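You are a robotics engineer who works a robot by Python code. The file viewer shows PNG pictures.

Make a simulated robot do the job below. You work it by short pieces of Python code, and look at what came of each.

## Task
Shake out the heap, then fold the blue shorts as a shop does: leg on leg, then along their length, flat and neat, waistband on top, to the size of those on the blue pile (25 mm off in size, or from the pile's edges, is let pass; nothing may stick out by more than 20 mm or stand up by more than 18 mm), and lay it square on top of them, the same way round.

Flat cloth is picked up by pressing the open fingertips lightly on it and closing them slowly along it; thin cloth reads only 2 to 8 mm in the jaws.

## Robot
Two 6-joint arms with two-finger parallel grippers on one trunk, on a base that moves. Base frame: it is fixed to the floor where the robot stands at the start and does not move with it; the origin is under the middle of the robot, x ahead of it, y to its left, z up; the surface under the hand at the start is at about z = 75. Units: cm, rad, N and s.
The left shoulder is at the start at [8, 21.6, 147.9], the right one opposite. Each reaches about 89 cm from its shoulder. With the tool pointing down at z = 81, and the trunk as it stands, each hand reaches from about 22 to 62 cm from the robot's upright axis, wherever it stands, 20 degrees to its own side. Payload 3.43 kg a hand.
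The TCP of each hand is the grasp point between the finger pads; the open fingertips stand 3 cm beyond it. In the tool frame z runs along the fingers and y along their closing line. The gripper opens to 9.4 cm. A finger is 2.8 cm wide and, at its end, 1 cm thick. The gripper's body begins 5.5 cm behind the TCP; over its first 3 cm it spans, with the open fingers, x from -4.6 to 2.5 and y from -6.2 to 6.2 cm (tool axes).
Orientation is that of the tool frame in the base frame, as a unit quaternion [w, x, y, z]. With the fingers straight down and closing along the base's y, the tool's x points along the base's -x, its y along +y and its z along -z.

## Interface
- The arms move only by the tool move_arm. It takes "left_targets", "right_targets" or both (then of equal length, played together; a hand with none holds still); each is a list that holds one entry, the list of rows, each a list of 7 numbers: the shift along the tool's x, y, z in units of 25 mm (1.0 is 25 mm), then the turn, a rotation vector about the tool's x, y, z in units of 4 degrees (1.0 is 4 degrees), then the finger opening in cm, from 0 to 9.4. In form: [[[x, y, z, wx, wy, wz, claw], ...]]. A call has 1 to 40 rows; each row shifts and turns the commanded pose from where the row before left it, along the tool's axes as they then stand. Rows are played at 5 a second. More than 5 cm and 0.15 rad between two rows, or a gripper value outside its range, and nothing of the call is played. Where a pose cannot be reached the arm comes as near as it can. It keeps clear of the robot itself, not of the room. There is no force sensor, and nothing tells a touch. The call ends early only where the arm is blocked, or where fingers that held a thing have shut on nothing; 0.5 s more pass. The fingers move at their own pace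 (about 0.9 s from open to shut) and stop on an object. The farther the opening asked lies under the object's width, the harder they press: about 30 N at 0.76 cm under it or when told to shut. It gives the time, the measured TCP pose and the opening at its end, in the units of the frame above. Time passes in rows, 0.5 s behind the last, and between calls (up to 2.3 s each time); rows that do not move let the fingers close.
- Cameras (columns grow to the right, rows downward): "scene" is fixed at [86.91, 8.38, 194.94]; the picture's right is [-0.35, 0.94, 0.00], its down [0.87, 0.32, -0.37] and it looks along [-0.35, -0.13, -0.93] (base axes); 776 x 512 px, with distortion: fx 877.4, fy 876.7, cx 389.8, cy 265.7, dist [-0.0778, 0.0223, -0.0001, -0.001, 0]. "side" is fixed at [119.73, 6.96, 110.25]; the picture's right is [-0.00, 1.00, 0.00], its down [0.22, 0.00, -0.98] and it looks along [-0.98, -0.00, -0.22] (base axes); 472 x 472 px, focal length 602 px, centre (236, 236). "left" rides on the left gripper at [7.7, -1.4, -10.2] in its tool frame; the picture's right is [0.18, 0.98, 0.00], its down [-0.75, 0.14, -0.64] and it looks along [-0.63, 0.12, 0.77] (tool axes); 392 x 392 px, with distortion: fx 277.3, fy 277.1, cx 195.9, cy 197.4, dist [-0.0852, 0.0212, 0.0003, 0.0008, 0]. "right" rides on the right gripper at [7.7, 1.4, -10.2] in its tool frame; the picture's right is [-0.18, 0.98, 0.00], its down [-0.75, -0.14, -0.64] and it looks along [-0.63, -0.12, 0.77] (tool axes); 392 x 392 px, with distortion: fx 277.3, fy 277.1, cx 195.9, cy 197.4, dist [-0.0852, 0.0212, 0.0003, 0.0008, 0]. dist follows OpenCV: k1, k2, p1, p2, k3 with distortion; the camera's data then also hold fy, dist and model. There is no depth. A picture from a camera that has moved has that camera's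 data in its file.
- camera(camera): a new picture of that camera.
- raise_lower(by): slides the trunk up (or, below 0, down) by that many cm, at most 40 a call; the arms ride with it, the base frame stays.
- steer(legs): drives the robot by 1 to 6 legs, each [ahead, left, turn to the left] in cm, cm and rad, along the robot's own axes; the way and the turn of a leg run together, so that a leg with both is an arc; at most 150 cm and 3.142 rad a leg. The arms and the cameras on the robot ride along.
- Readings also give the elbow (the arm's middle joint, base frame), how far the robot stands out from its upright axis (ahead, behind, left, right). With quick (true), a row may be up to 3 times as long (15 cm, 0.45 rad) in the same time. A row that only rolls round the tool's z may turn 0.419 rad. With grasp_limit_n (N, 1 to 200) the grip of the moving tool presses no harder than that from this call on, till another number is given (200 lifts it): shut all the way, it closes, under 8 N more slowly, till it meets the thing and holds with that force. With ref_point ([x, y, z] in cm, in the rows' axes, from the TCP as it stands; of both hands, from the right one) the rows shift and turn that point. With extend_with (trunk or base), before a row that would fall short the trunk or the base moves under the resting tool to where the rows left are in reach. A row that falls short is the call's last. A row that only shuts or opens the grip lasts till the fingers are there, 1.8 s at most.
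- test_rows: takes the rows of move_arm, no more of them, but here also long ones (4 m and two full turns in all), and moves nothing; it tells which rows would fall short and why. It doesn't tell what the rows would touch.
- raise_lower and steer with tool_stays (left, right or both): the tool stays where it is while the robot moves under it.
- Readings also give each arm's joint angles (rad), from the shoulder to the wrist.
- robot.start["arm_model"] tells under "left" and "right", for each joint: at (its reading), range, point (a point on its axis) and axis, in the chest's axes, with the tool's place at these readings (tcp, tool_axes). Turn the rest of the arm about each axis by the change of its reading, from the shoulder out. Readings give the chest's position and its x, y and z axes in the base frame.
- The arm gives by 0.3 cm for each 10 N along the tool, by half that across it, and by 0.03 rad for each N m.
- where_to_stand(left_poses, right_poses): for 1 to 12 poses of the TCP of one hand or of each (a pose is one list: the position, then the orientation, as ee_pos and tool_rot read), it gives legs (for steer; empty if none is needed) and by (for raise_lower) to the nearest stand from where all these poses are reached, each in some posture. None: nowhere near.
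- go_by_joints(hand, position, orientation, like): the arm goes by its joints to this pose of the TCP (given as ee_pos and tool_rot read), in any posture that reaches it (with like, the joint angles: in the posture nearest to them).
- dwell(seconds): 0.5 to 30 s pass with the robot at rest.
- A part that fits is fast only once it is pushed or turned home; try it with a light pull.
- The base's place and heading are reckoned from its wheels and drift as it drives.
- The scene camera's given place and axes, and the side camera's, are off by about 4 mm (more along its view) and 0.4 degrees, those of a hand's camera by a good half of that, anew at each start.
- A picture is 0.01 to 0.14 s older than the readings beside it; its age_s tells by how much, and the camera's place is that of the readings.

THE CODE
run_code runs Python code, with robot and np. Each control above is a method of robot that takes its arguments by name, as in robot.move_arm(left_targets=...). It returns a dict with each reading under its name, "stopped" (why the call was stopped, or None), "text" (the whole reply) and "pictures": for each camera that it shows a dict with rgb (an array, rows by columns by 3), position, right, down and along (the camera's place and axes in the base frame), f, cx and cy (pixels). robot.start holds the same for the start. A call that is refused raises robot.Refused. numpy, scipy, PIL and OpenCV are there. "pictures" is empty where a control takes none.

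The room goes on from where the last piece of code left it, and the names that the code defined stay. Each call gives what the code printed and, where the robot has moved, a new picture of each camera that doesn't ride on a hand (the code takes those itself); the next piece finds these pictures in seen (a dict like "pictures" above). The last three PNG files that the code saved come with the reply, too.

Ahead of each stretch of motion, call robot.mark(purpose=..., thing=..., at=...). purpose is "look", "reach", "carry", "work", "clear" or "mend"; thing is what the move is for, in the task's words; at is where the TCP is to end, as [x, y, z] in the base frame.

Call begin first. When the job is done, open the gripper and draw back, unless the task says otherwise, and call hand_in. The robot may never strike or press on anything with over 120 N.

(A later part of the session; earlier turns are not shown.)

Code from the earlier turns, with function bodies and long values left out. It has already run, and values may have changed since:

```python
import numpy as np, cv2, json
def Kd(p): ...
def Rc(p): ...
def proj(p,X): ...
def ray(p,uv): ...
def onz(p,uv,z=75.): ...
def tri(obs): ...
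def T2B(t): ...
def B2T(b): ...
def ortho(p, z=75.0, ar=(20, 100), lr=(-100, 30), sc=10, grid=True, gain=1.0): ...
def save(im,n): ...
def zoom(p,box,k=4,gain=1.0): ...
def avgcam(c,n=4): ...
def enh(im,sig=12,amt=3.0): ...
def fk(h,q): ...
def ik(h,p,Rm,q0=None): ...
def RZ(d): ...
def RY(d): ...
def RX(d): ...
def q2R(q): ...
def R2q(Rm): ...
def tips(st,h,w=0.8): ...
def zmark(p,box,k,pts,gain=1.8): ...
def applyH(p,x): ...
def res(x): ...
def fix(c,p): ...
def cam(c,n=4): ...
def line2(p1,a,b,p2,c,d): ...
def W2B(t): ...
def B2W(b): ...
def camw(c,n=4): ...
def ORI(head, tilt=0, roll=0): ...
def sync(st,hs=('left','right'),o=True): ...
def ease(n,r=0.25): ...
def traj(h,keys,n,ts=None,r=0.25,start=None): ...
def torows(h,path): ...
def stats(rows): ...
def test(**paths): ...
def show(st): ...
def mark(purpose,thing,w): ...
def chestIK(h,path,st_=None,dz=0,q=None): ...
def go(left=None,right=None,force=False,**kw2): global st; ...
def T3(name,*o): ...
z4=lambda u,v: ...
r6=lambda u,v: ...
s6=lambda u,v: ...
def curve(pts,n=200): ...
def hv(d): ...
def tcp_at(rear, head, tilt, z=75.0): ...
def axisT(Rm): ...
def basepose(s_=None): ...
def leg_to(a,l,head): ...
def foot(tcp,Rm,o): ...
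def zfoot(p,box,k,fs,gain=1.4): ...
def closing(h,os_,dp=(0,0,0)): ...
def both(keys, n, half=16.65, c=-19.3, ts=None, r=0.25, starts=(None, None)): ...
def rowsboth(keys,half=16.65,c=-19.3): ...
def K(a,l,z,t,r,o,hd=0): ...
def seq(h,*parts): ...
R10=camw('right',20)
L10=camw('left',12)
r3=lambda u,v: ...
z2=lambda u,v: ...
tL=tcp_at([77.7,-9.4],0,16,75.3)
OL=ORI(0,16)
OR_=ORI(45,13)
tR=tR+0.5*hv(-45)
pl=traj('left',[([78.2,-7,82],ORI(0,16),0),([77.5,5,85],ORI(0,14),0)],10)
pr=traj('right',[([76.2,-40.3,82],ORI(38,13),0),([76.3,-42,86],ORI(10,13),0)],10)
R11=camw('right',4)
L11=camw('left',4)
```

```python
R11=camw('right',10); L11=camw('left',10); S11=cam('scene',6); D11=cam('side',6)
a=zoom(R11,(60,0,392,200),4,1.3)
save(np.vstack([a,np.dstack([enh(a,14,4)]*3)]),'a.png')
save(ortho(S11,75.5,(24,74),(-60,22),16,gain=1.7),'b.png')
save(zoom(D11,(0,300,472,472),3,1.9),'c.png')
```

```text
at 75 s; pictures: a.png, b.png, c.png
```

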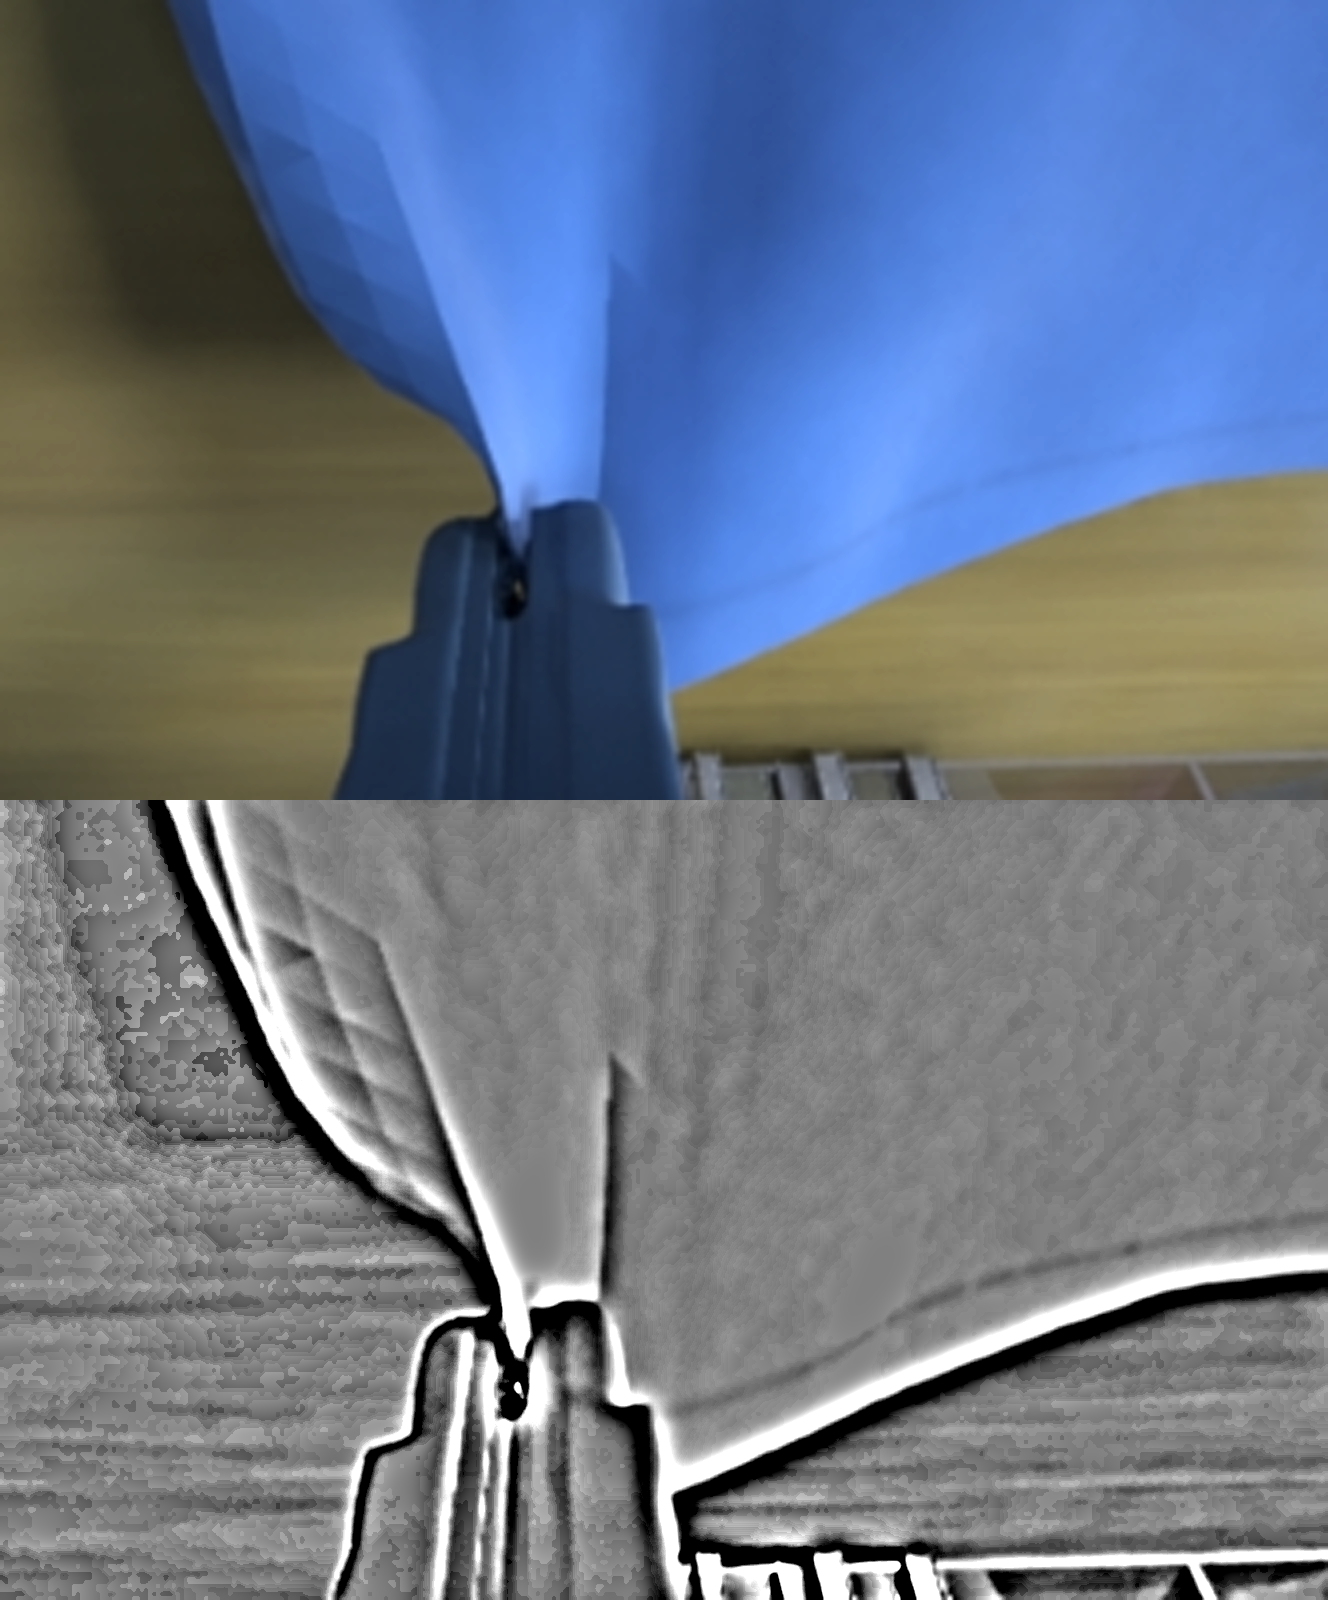

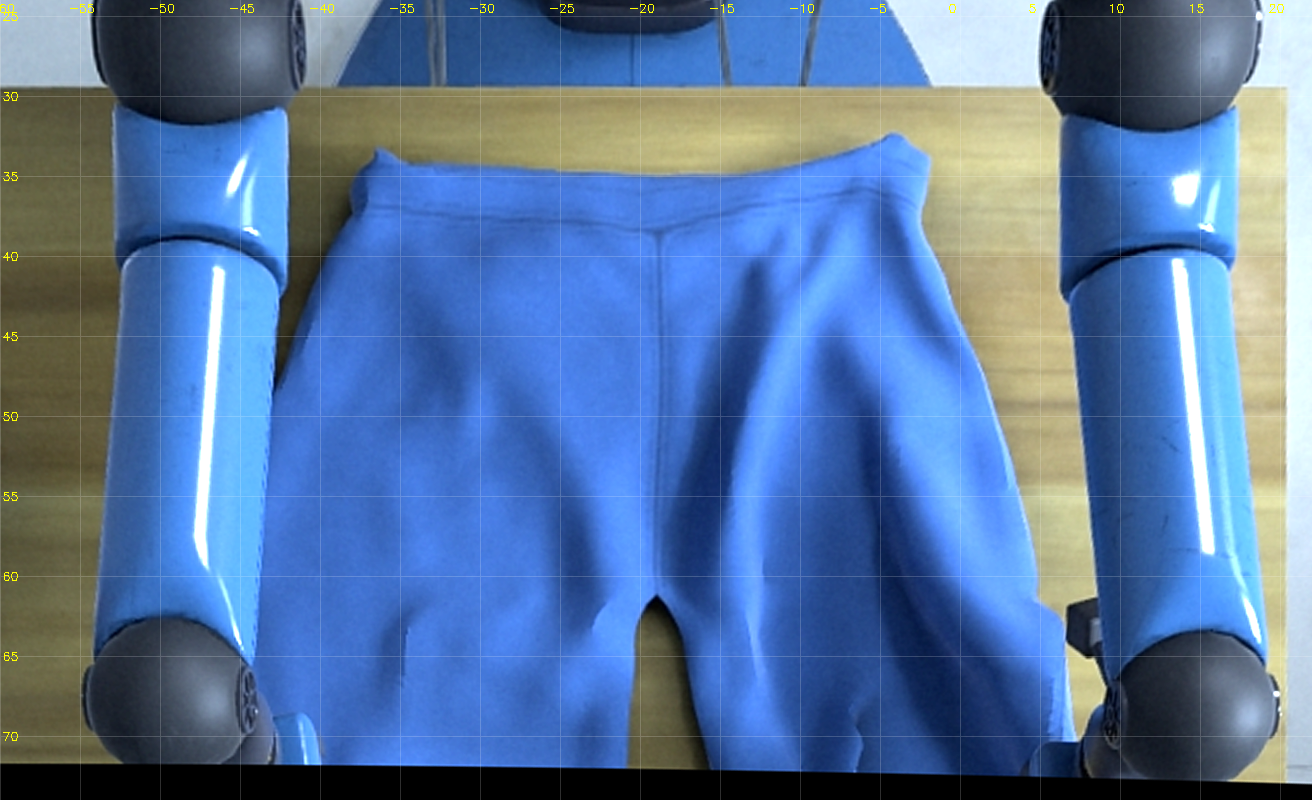

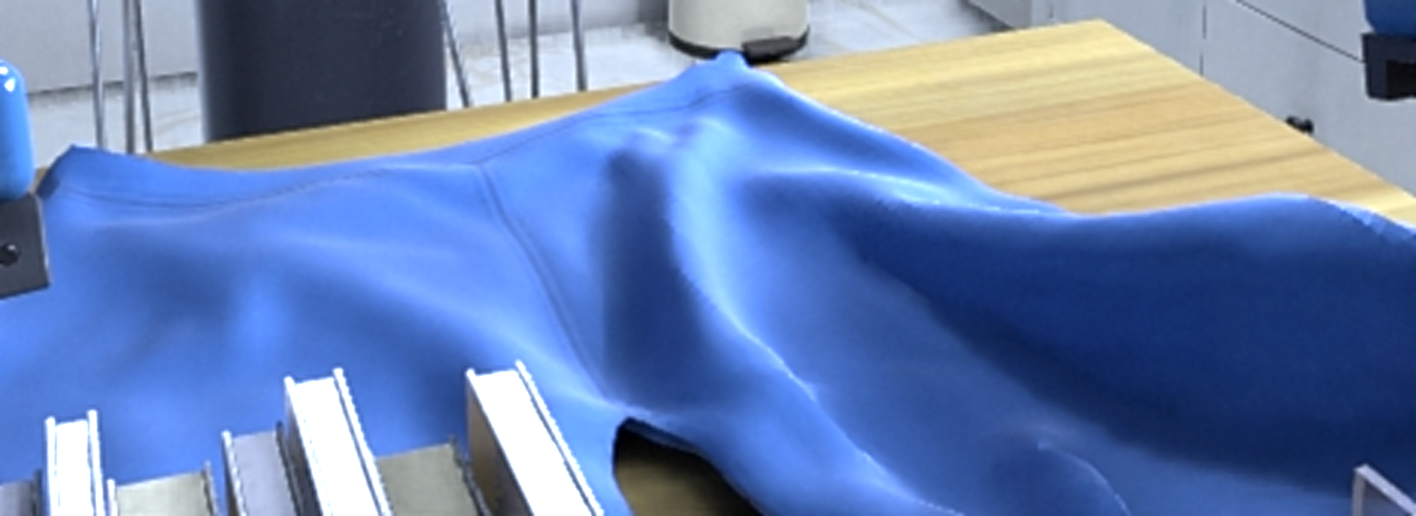

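```python
mark("work","right leg of the blue shorts (turn its corner out)",[77,-34,81.5])
pr=traj('right',[([76.6,-40.5,84.5],ORI(5,13),0),([77,-37,82.3],ORI(0,13),0),([77,-33.5,81.3],ORI(0,13),0)],8)
go(right=pr)
R12=camw('right',6); S12=cam('scene',3)
a=zoom(R12,(0,0,392,200),4,1.3)
save(np.vstack([a,np.dstack([enh(a,14,3)]*3)]),'a.png')
```

```text
left W [77.52  4.97 84.91] err [ 0.02 -0.03 -0.09] rot err 0.2 open 0.27 q [0.049, 0.639, 0.0, 1.077, 0.009, -1.471, -0.049]
right W [ 76.98 -33.4   81.22] err [-0.02  0.1  -0.08] rot err 0.2 open 0.27 q [-0.133, 0.656, 0.0, 0.93, -0.03, -1.365, 0.134]
clock 77.2 chest [  8.08 -19.28 130.84] stopped None
["right joints allow a turn about the tool's z of: [2.793, -3.142]"]
at 77 s; pictures: scene, side, a.png
```

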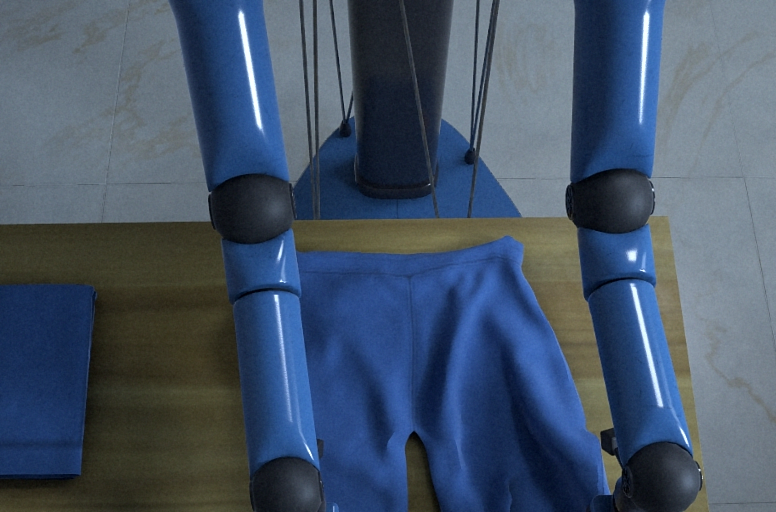

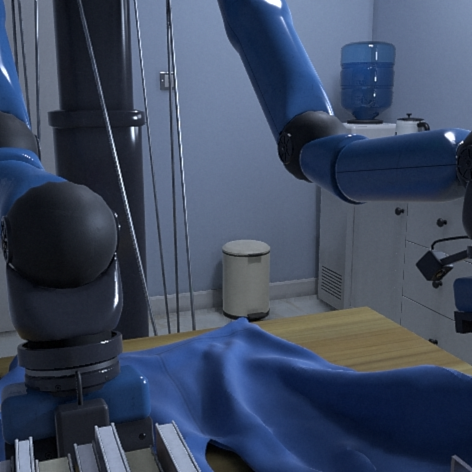

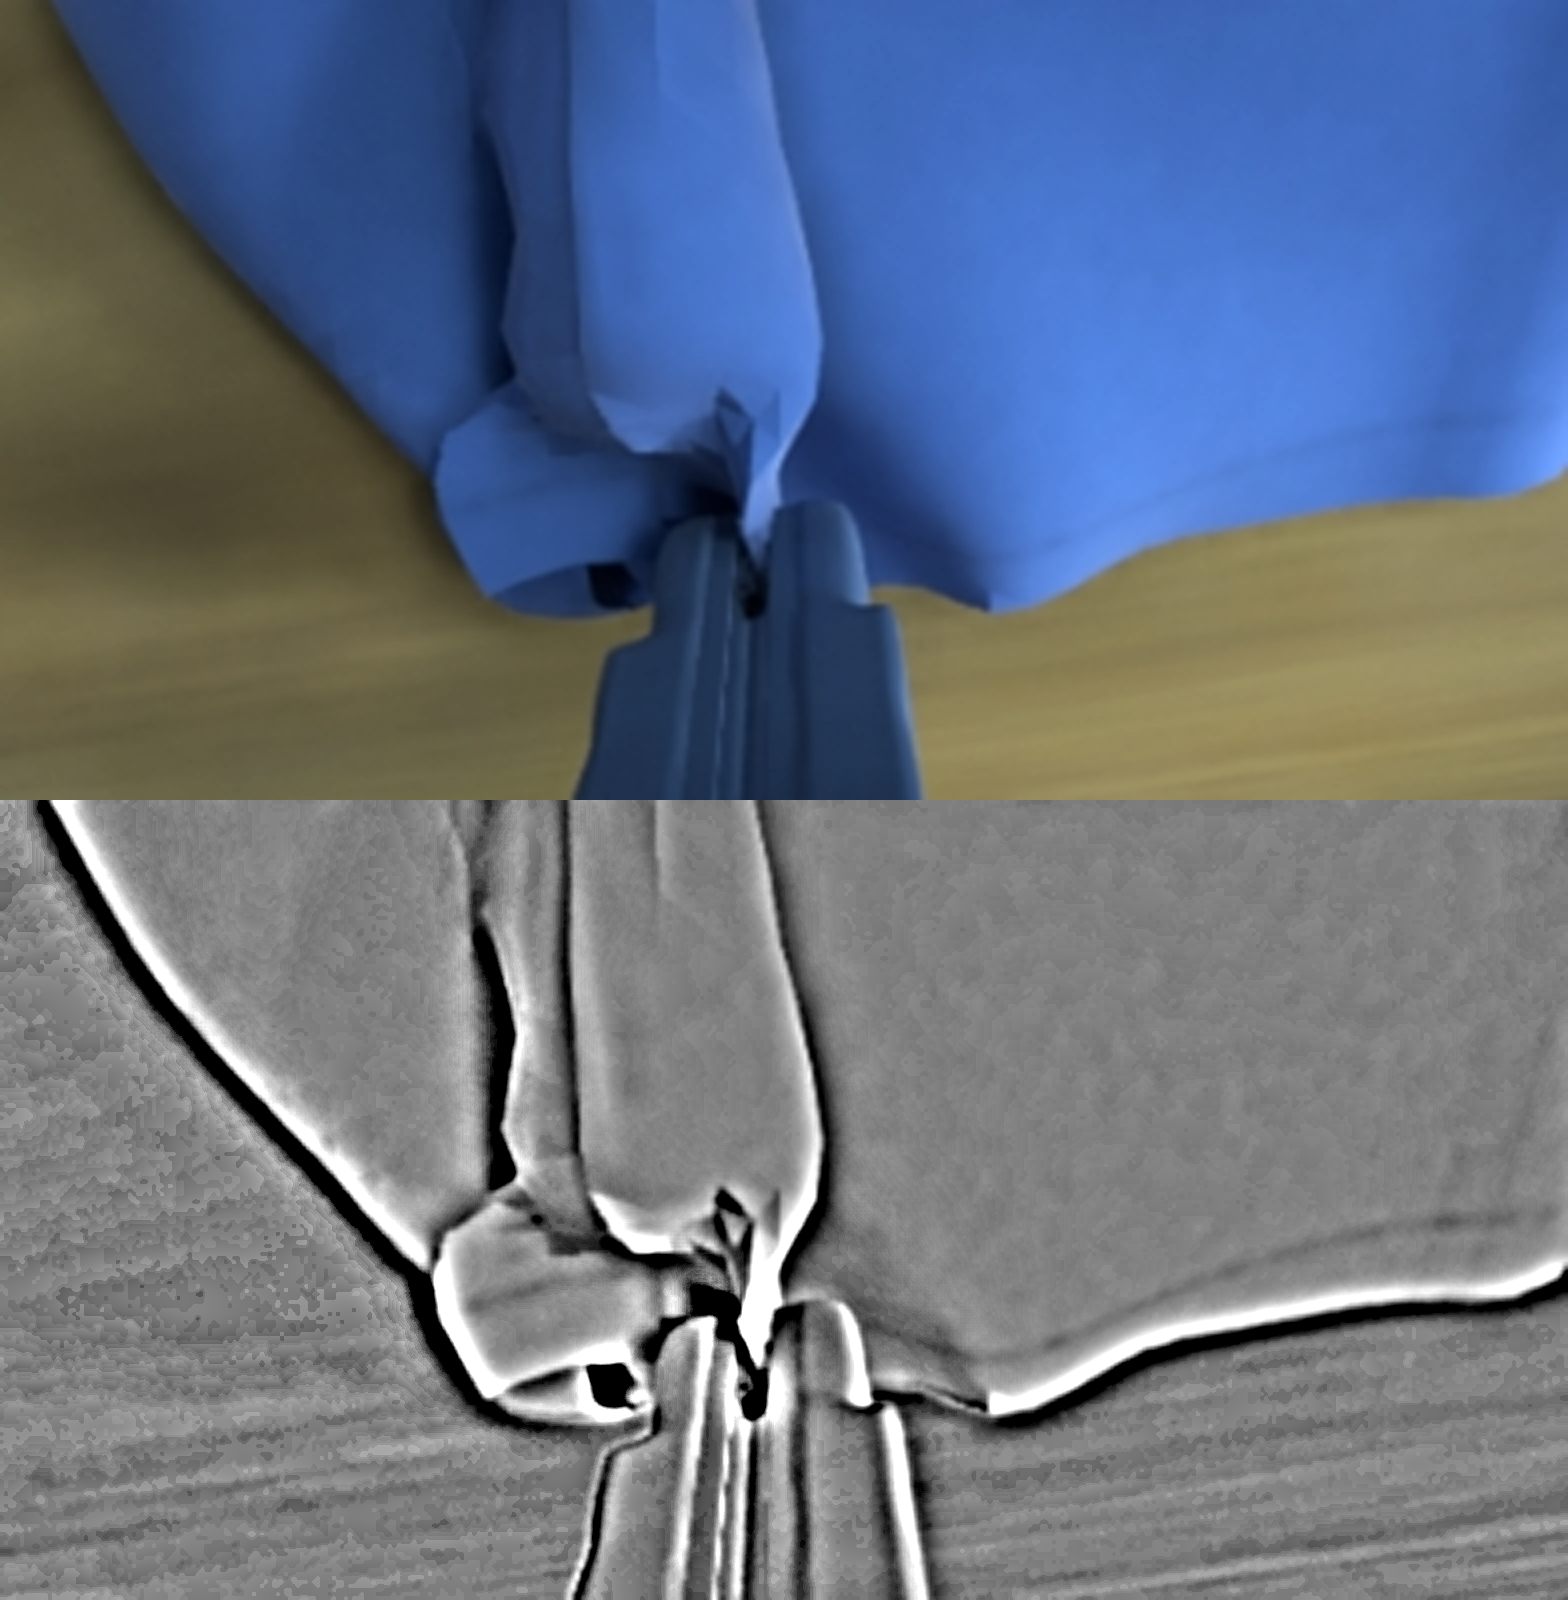

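```python
R12=camw('right',24)
a=zoom(R12,(85,50,205,170),8,1.7)
save(np.hstack([a,np.dstack([enh(zoom(R12,(85,50,205,170),8,1.0),16,5)]*3)]),'a.png')
for z in (75.5,76.5,77.5): print(z,B2T(onz(R12,[z4(490,595),z4(437,490),z4(520,385),z4(480,120),z4(50,0),z4(1000,610),z4(1568,475)],z)))
```

```text
75.5 [[ 78.97 -38.37  75.5 ]
 [ 76.78 -38.35  75.5 ]
 [ 75.36 -36.48  75.5 ]
 [ 71.93 -35.71  75.5 ]
 [ 69.7  -39.78  75.5 ]
 [ 81.19 -30.02  75.5 ]
 [ 80.08 -20.77  75.5 ]]
76.5 [[ 78.14 -37.9   76.5 ]
 [ 76.11 -37.88  76.5 ]
 [ 74.79 -36.15  76.5 ]
 [ 71.61 -35.43  76.5 ]
 [ 69.53 -39.21  76.5 ]
 [ 80.2  -30.15  76.5 ]
 [ 79.17 -21.57  76.5 ]]
77.5 [[ 77.31 -37.43  77.5 ]
 [ 75.43 -37.41  77.5 ]
 [ 74.22 -35.82  77.5 ]
 [ 71.28 -35.15  77.5 ]
 [ 69.37 -38.63  77.5 ]
 [ 79.21 -30.28  77.5 ]
 [ 78.25 -22.37  77.5 ]]
at 77 s; pictures: a.png
```

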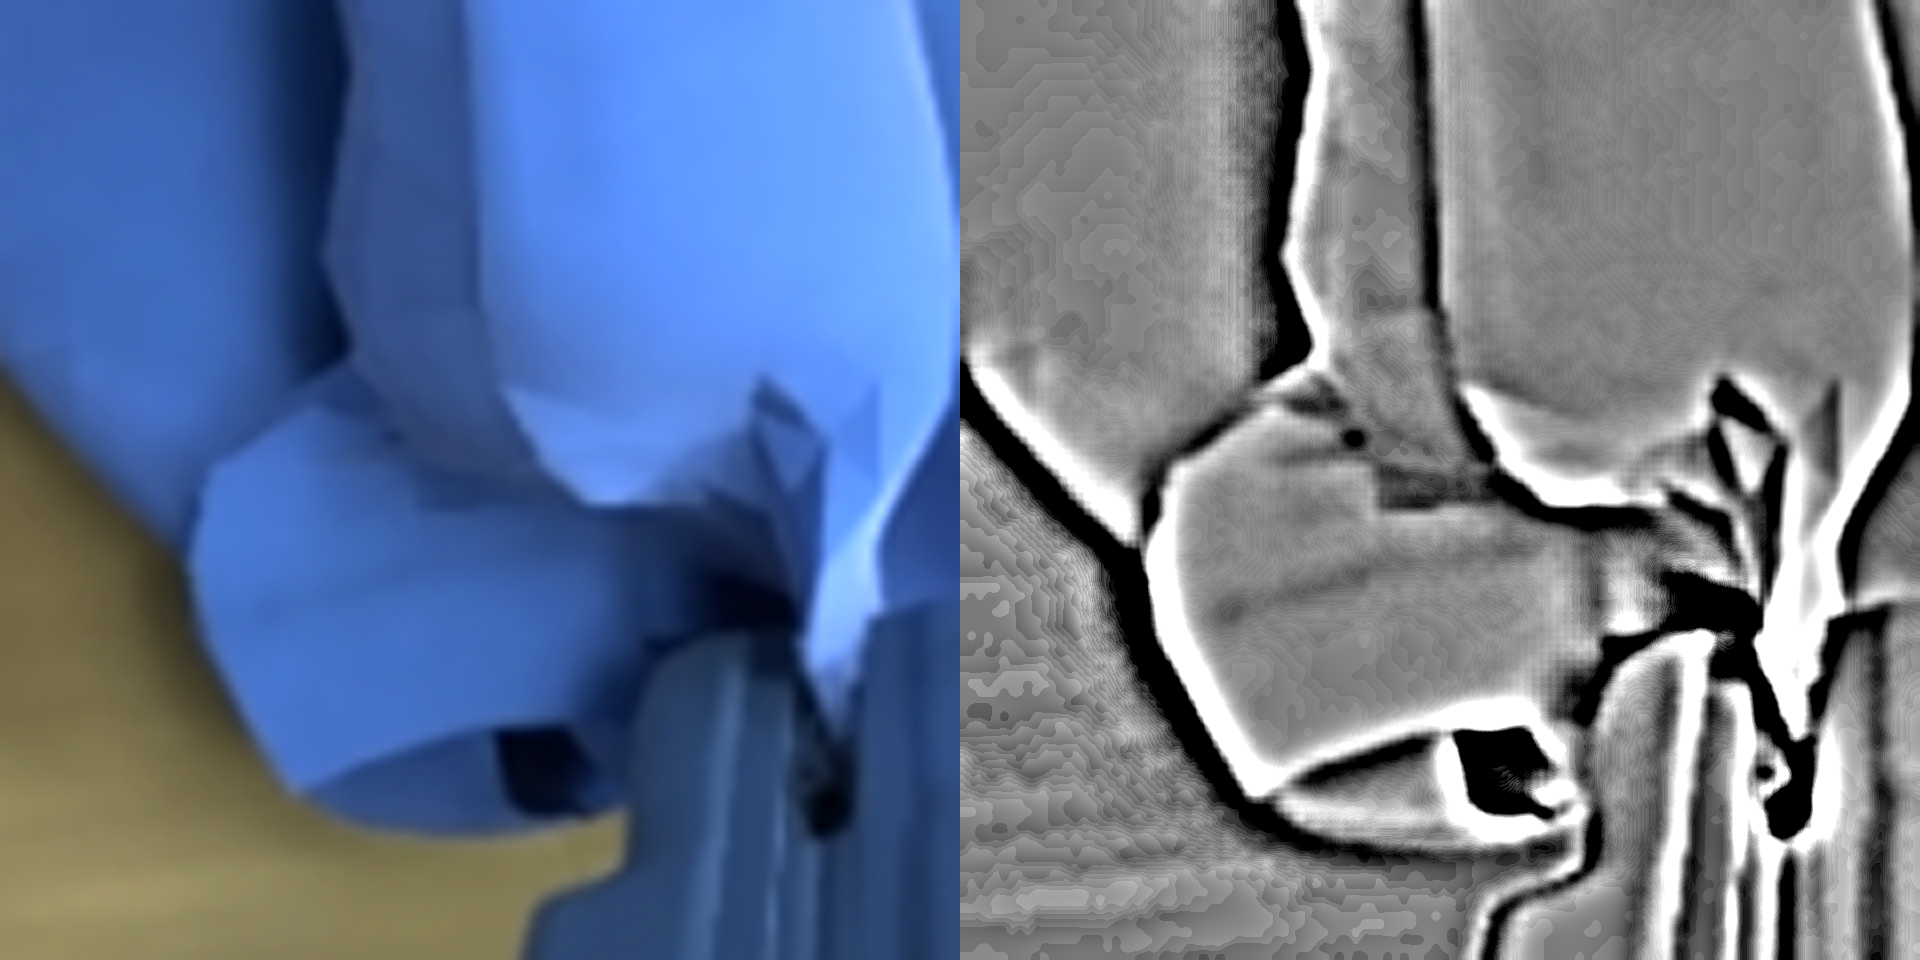

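```python
mark("reach","outer hem corner of the right leg",[76.2,-37.9,78.4])
OR_=ORI(0,11); tR=tcp_at([75.6,-37.9],0,11,75.15)
pr=closing('right',[3.0])
pr+=traj('right',[([76.8,-34.3,83],ORI(0,12),3.6),([76.2,-37.3,82.5],OR_,4.2),(tR,OR_,4.2)],8,start=pr[-1])
go(right=pr)
R13=camw('right',4)
save(zoom(R13,(60,0,330,230),4,1.6),'c.png')
```

```text
left W [77.43  4.98 84.98] err [-0.07 -0.02 -0.02] rot err 0.2 open 0.27 q [0.049, 0.639, 0.0, 1.075, 0.009, -1.47, -0.049]
right W [ 76.25 -37.84  78.6 ] err [-0.05  0.06  0.26] rot err 0.3 open 4.14 q [-0.052, 0.651, 0.0, 0.857, -0.005, -1.314, 0.052]
clock 79.9 chest [  7.93 -19.25 130.85] stopped None
["right joints allow a turn about the tool's z of: [2.967, -2.967]"]
at 80 s; pictures: scene, side, c.png
```

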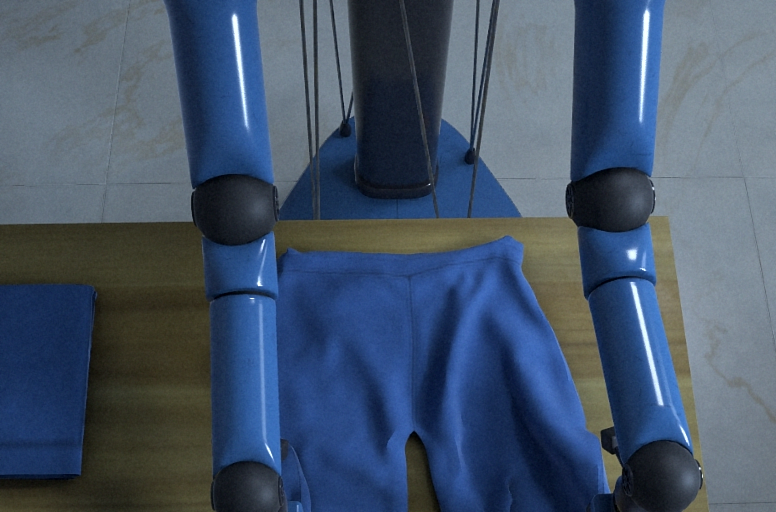

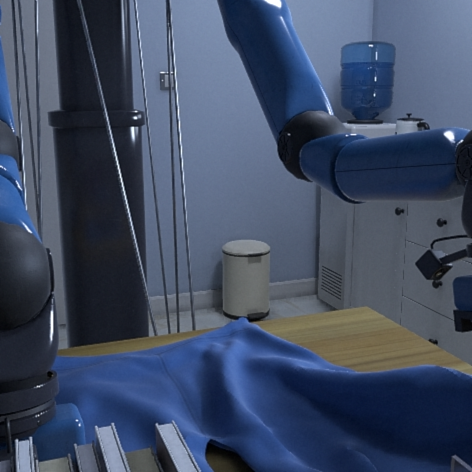

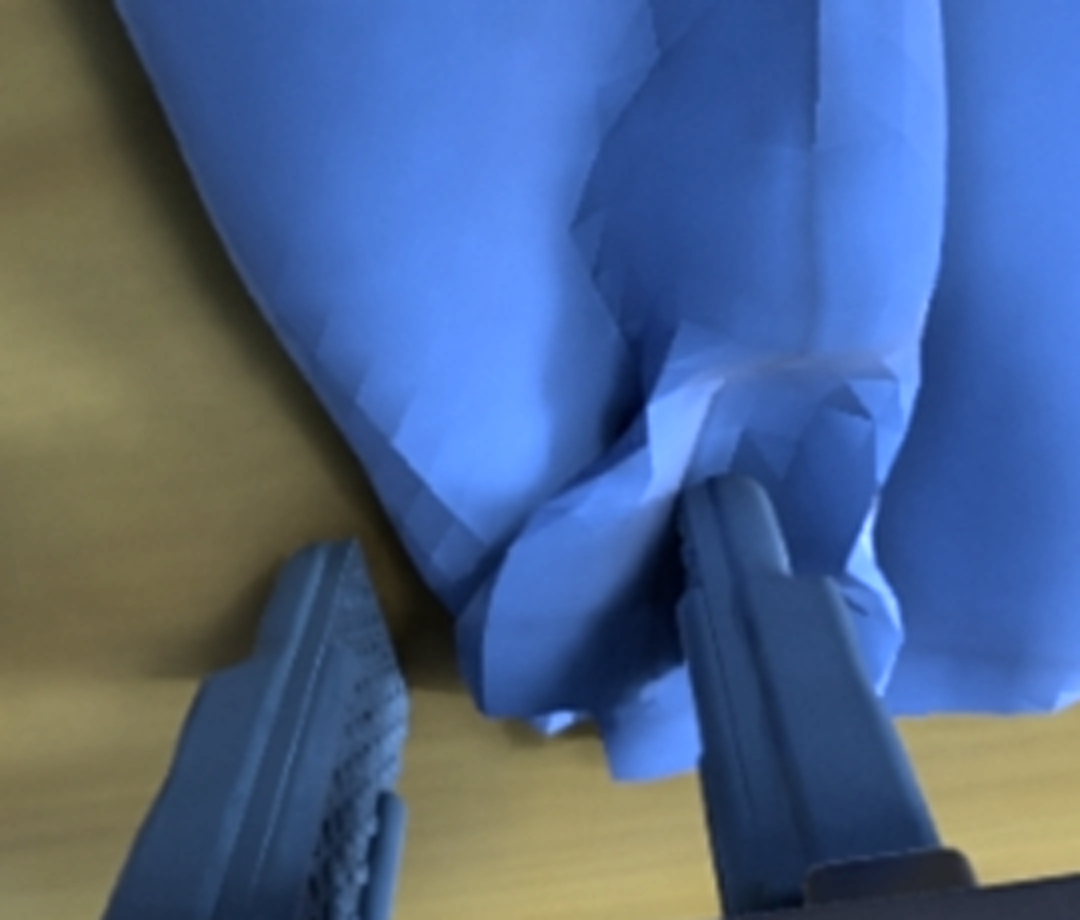

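```python
go(right=closing('right',[3.5,2.8,2.1,1.4,0,0],(0,0,0.1)))
mark("work","legs of the blue shorts (pull flat)",[79,-46,81])
pr=traj('right',[([76.8,-39.5,82.5],ORI(0,13),0),([78.3,-44,83.5],ORI(0,16),0),([79,-46,81],ORI(0,18),0)],10)
pl=traj('left',[([79,8,81],ORI(0,18),0)],10)
go(left=pl,right=pr)
R14=camw('right',6); L14=camw('left',4); S14=cam('scene',4)
save(np.hstack([zoom(R14,(0,0,392,260),2,1.6),zoom(L14,(0,0,392,260),2,1.4)]),'c.png')
save(ortho(S14,75.5,(24,74),(-60,22),16,gain=1.7),'b.png')
```

```text
left W [77.49  4.97 84.95] err [-0.01 -0.03 -0.05] rot err 0.3 open 0.27 q [0.049, 0.639, 0.0, 1.077, 0.009, -1.471, -0.049]
right W [ 76.36 -37.91  78.64] err [ 0.06 -0.01  0.2 ] rot err 0.4 open 0.76 q [-0.054, 0.653, 0.0, 0.859, -0.01, -1.316, 0.051]
clock 86.6 chest [  8.03 -19.28 130.84] stopped None
["right joints allow a turn about the tool's z of: [2.967, -2.967]"]
left W [79.03  8.03 80.94] err [ 0.03  0.03 -0.06] rot err 0.2 open 0.27 q [0.105, 0.661, 0.0, 0.897, 0.037, -1.248, -0.108]
right W [ 79.   -45.87  80.96] err [-0.    0.13 -0.04] rot err 0.3 open 0.68 q [0.086, 0.661, 0.0, 0.899, 0.026, -1.251, -0.094]
clock 89.1 chest [  8.09 -19.27 130.84] stopped None
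["left joints allow a turn about the tool's z of: [2.793, -2.967]", "right joints allow a turn about the tool's z of: [2.967, -2.793]"]
at 89 s; pictures: scene, side, c.png, b.png
```

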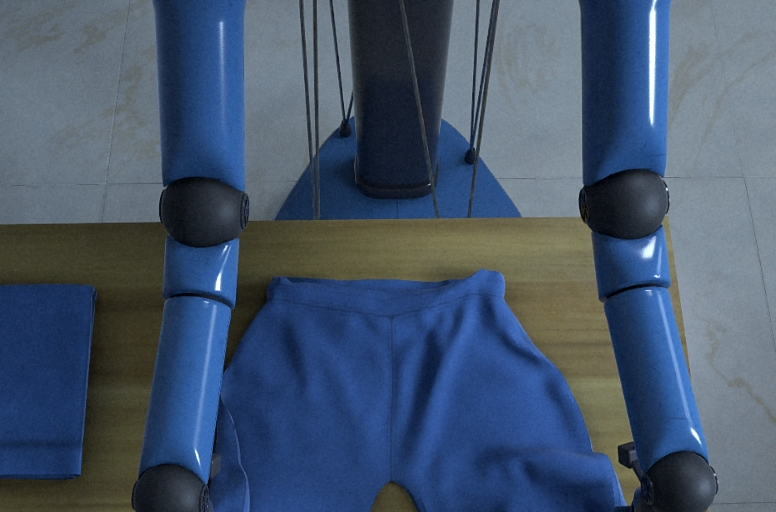

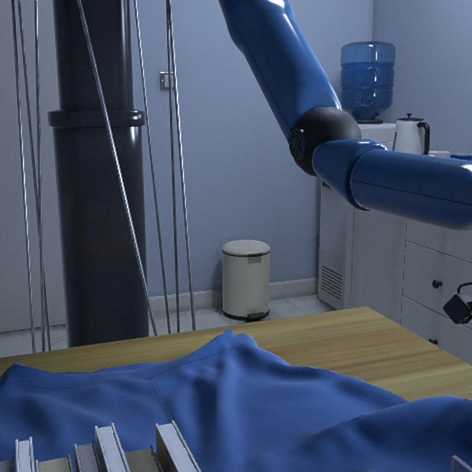

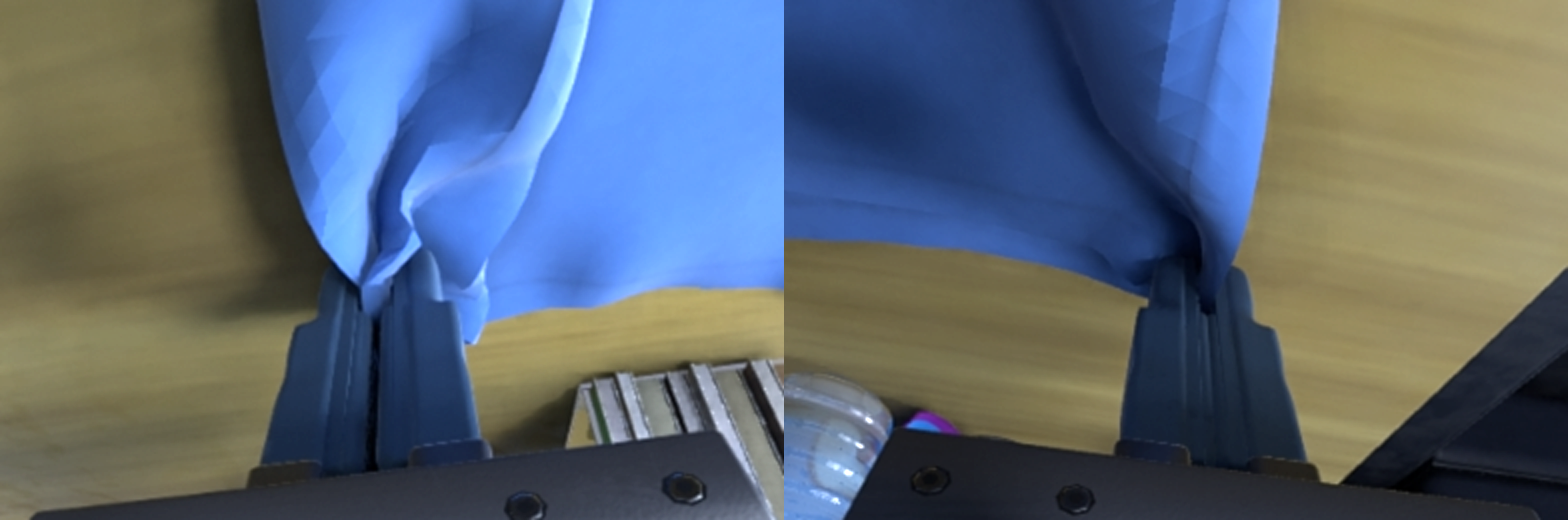

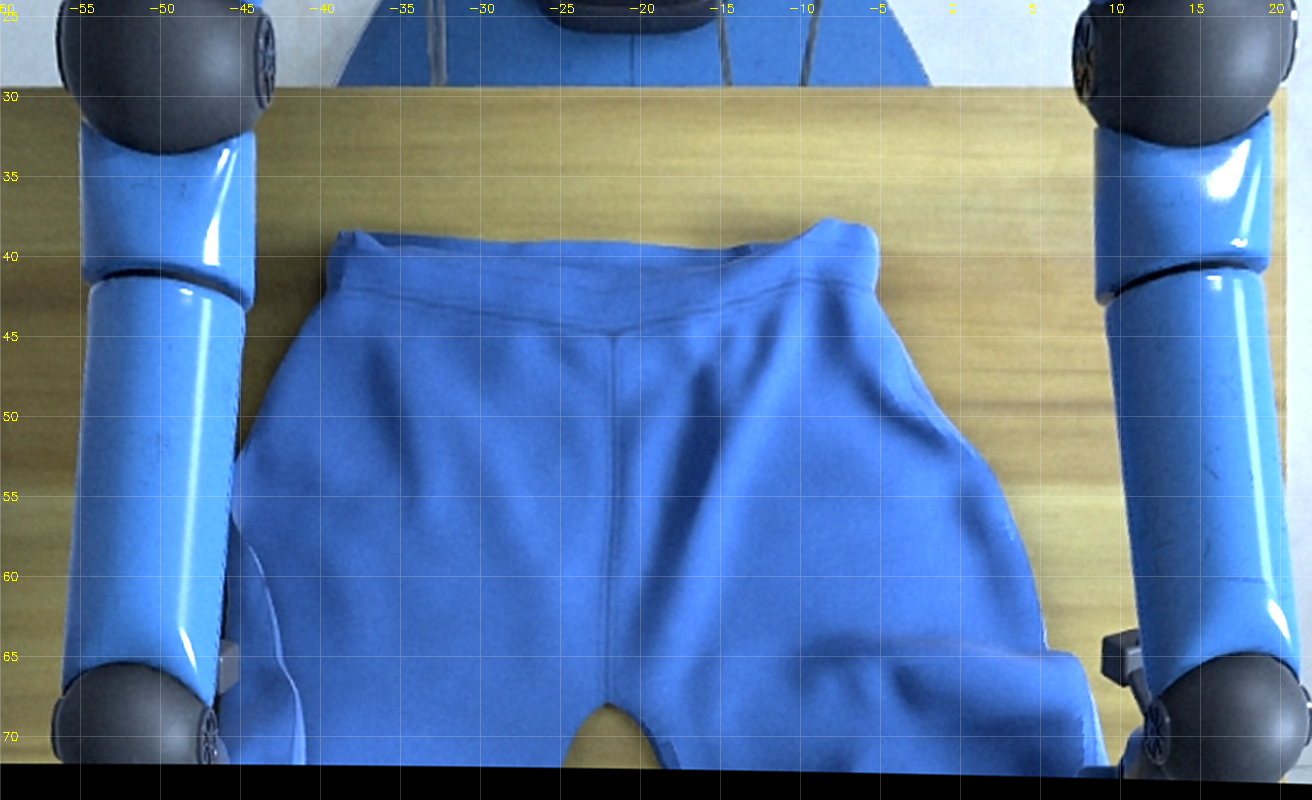

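```python
mark("mend","outer hem corner of the right leg",[75,-46.5,86])
pr=traj('right',[([79,-46.3,79.6],ORI(0,18),0)],2)
pr+=[(pr[-1][0],pr[-1][1],3.0)]
pr+=traj('right',[([78,-46.6,83],ORI(0,15),5),([75.5,-46.5,86.5],ORI(0,12),6.5)],5,start=pr[-1])
go(right=pr)
R15=camw('right',12); S15=cam('scene',4)
a=zoom(R15,(0,0,392,200),4,1.3)
save(np.vstack([a,np.dstack([enh(a,14,3)]*3)]),'a.png')
save(ortho(R15,75.7,(68,92),(-60,-22),30,gain=1.5),'b.png')
```

```text
left W [79.03  8.   80.96] err [ 0.03 -0.   -0.04] rot err 0.2 open 0.27 q [0.105, 0.661, 0.0, 0.897, 0.037, -1.25, -0.108]
right W [ 75.41 -46.47  86.46] err [-0.09  0.03 -0.04] rot err 0.1 open 6.5 q [0.099, 0.604, 0.0, 1.19, 0.021, -1.587, -0.099]
clock 91.8 chest [  8.08 -19.29 130.84] stopped None
["right joints allow a turn about the tool's z of: [2.967, -2.793]"]
at 92 s; pictures: scene, side, a.png, b.png
```

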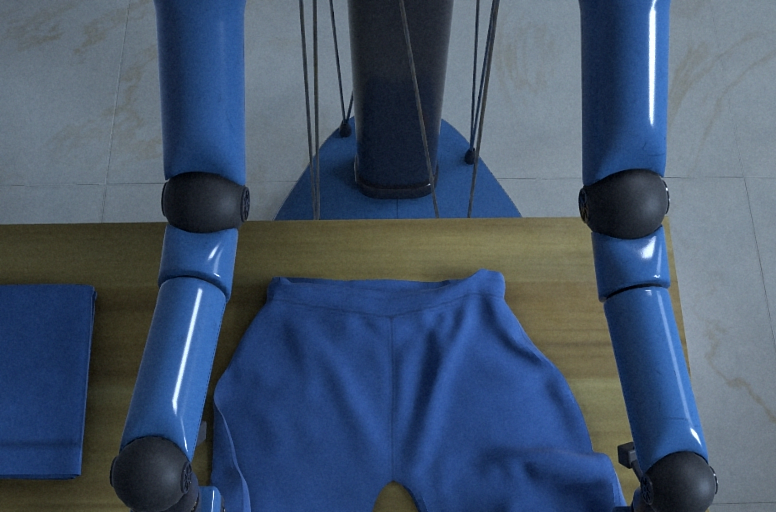

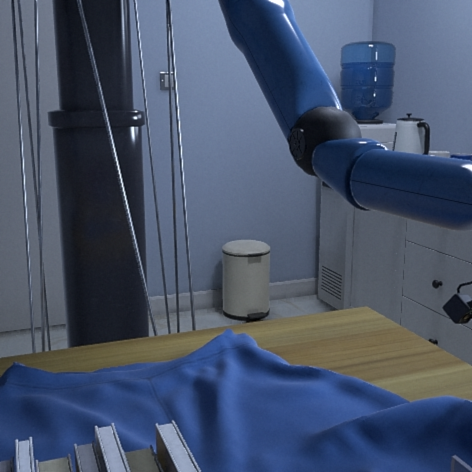

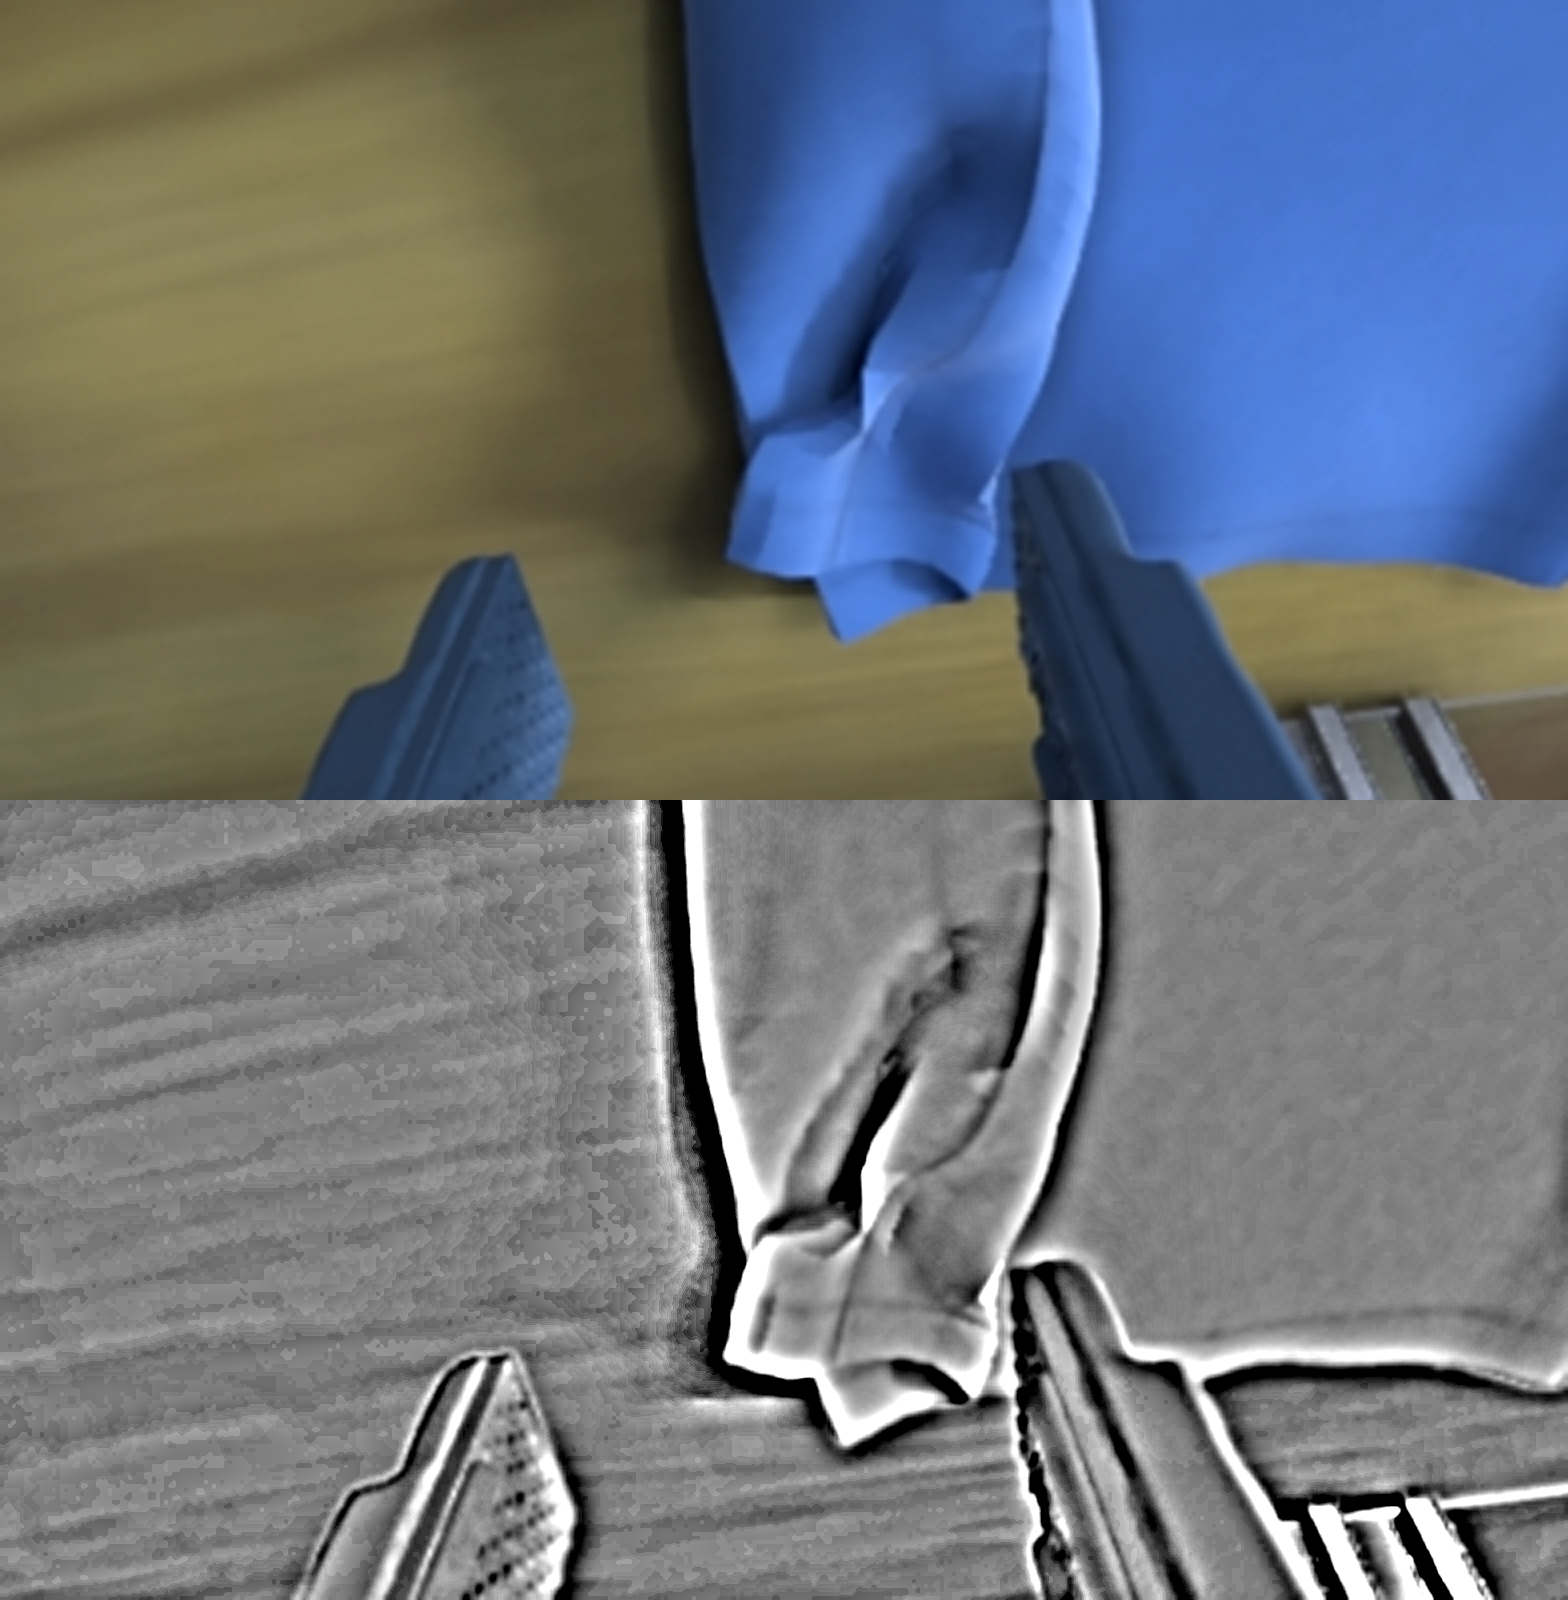

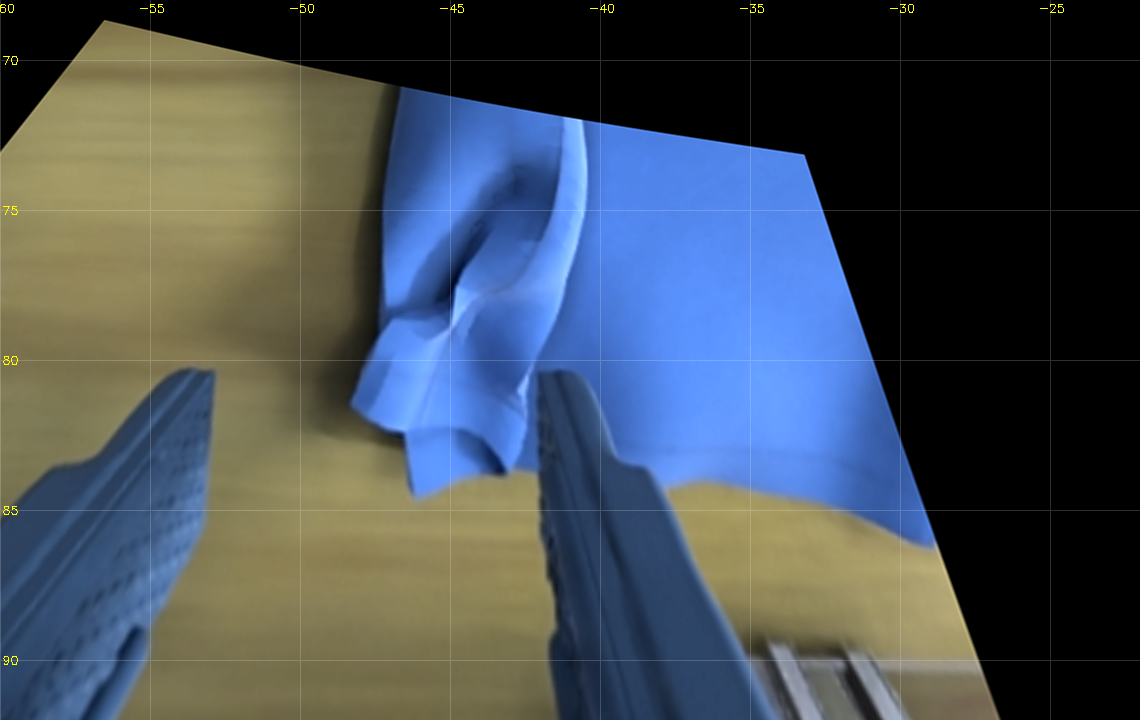

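```python
for z in (76.3,77,77.7): print(z,B2T(onz(R15,[z4(820,575),z4(850,490),z4(728,557),z4(985,560),z4(875,430)],z)).tolist())
OR_=ORI(0,15,-14); tR=tcp_at([78.6,-45.4],-8,15,75.7)
pr=traj('right',[(tR-3.5*axisT(OR_),OR_,2.8),(tR,OR_,2.8)],7)
test(right=pr); print(chestIK('right',pr)[-1])
save(zfoot(R15,(140,60,290,180),7,foot(tR+[0,0,0.9],OR_,2.8),1.4),'a.png')
```

```text
76.3 [[81.87556062568737, -46.34235917654393, 76.3], [79.79282659599716, -45.40364412749459, 76.3], [80.97173850168018, -48.17962156663891, 76.3], [82.19129156281463, -42.78675177792858, 76.3], [78.49755724573892, -44.74159477829942, 76.3]]
77 [[81.27406517768759, -46.28869704590972, 77.0], [79.27026048593156, -45.38555646593521, 77.0], [80.40449518613765, -48.056332732837454, 77.0], [81.57783086458244, -42.86783644353714, 77.0], [78.02407793735078, -44.74859679024939, 77.0]]
77.7 [[80.67256972968781, -46.23503491527551, 77.7], [78.74769437586595, -45.36746880437583, 77.7], [79.8372518705951, -47.93304389903601, 77.7], [80.96437016635025, -42.94892110914571, 77.7], [77.55059862896265, -44.75559880219935, 77.7]]
right_targets 7 (np.float64(1.73), np.float64(0.064))
every row is in reach
[ 0.08  0.73  0.72  0.02 -1.19  0.16  0.  ]
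at 92 s; pictures: scene, side, a.png
```

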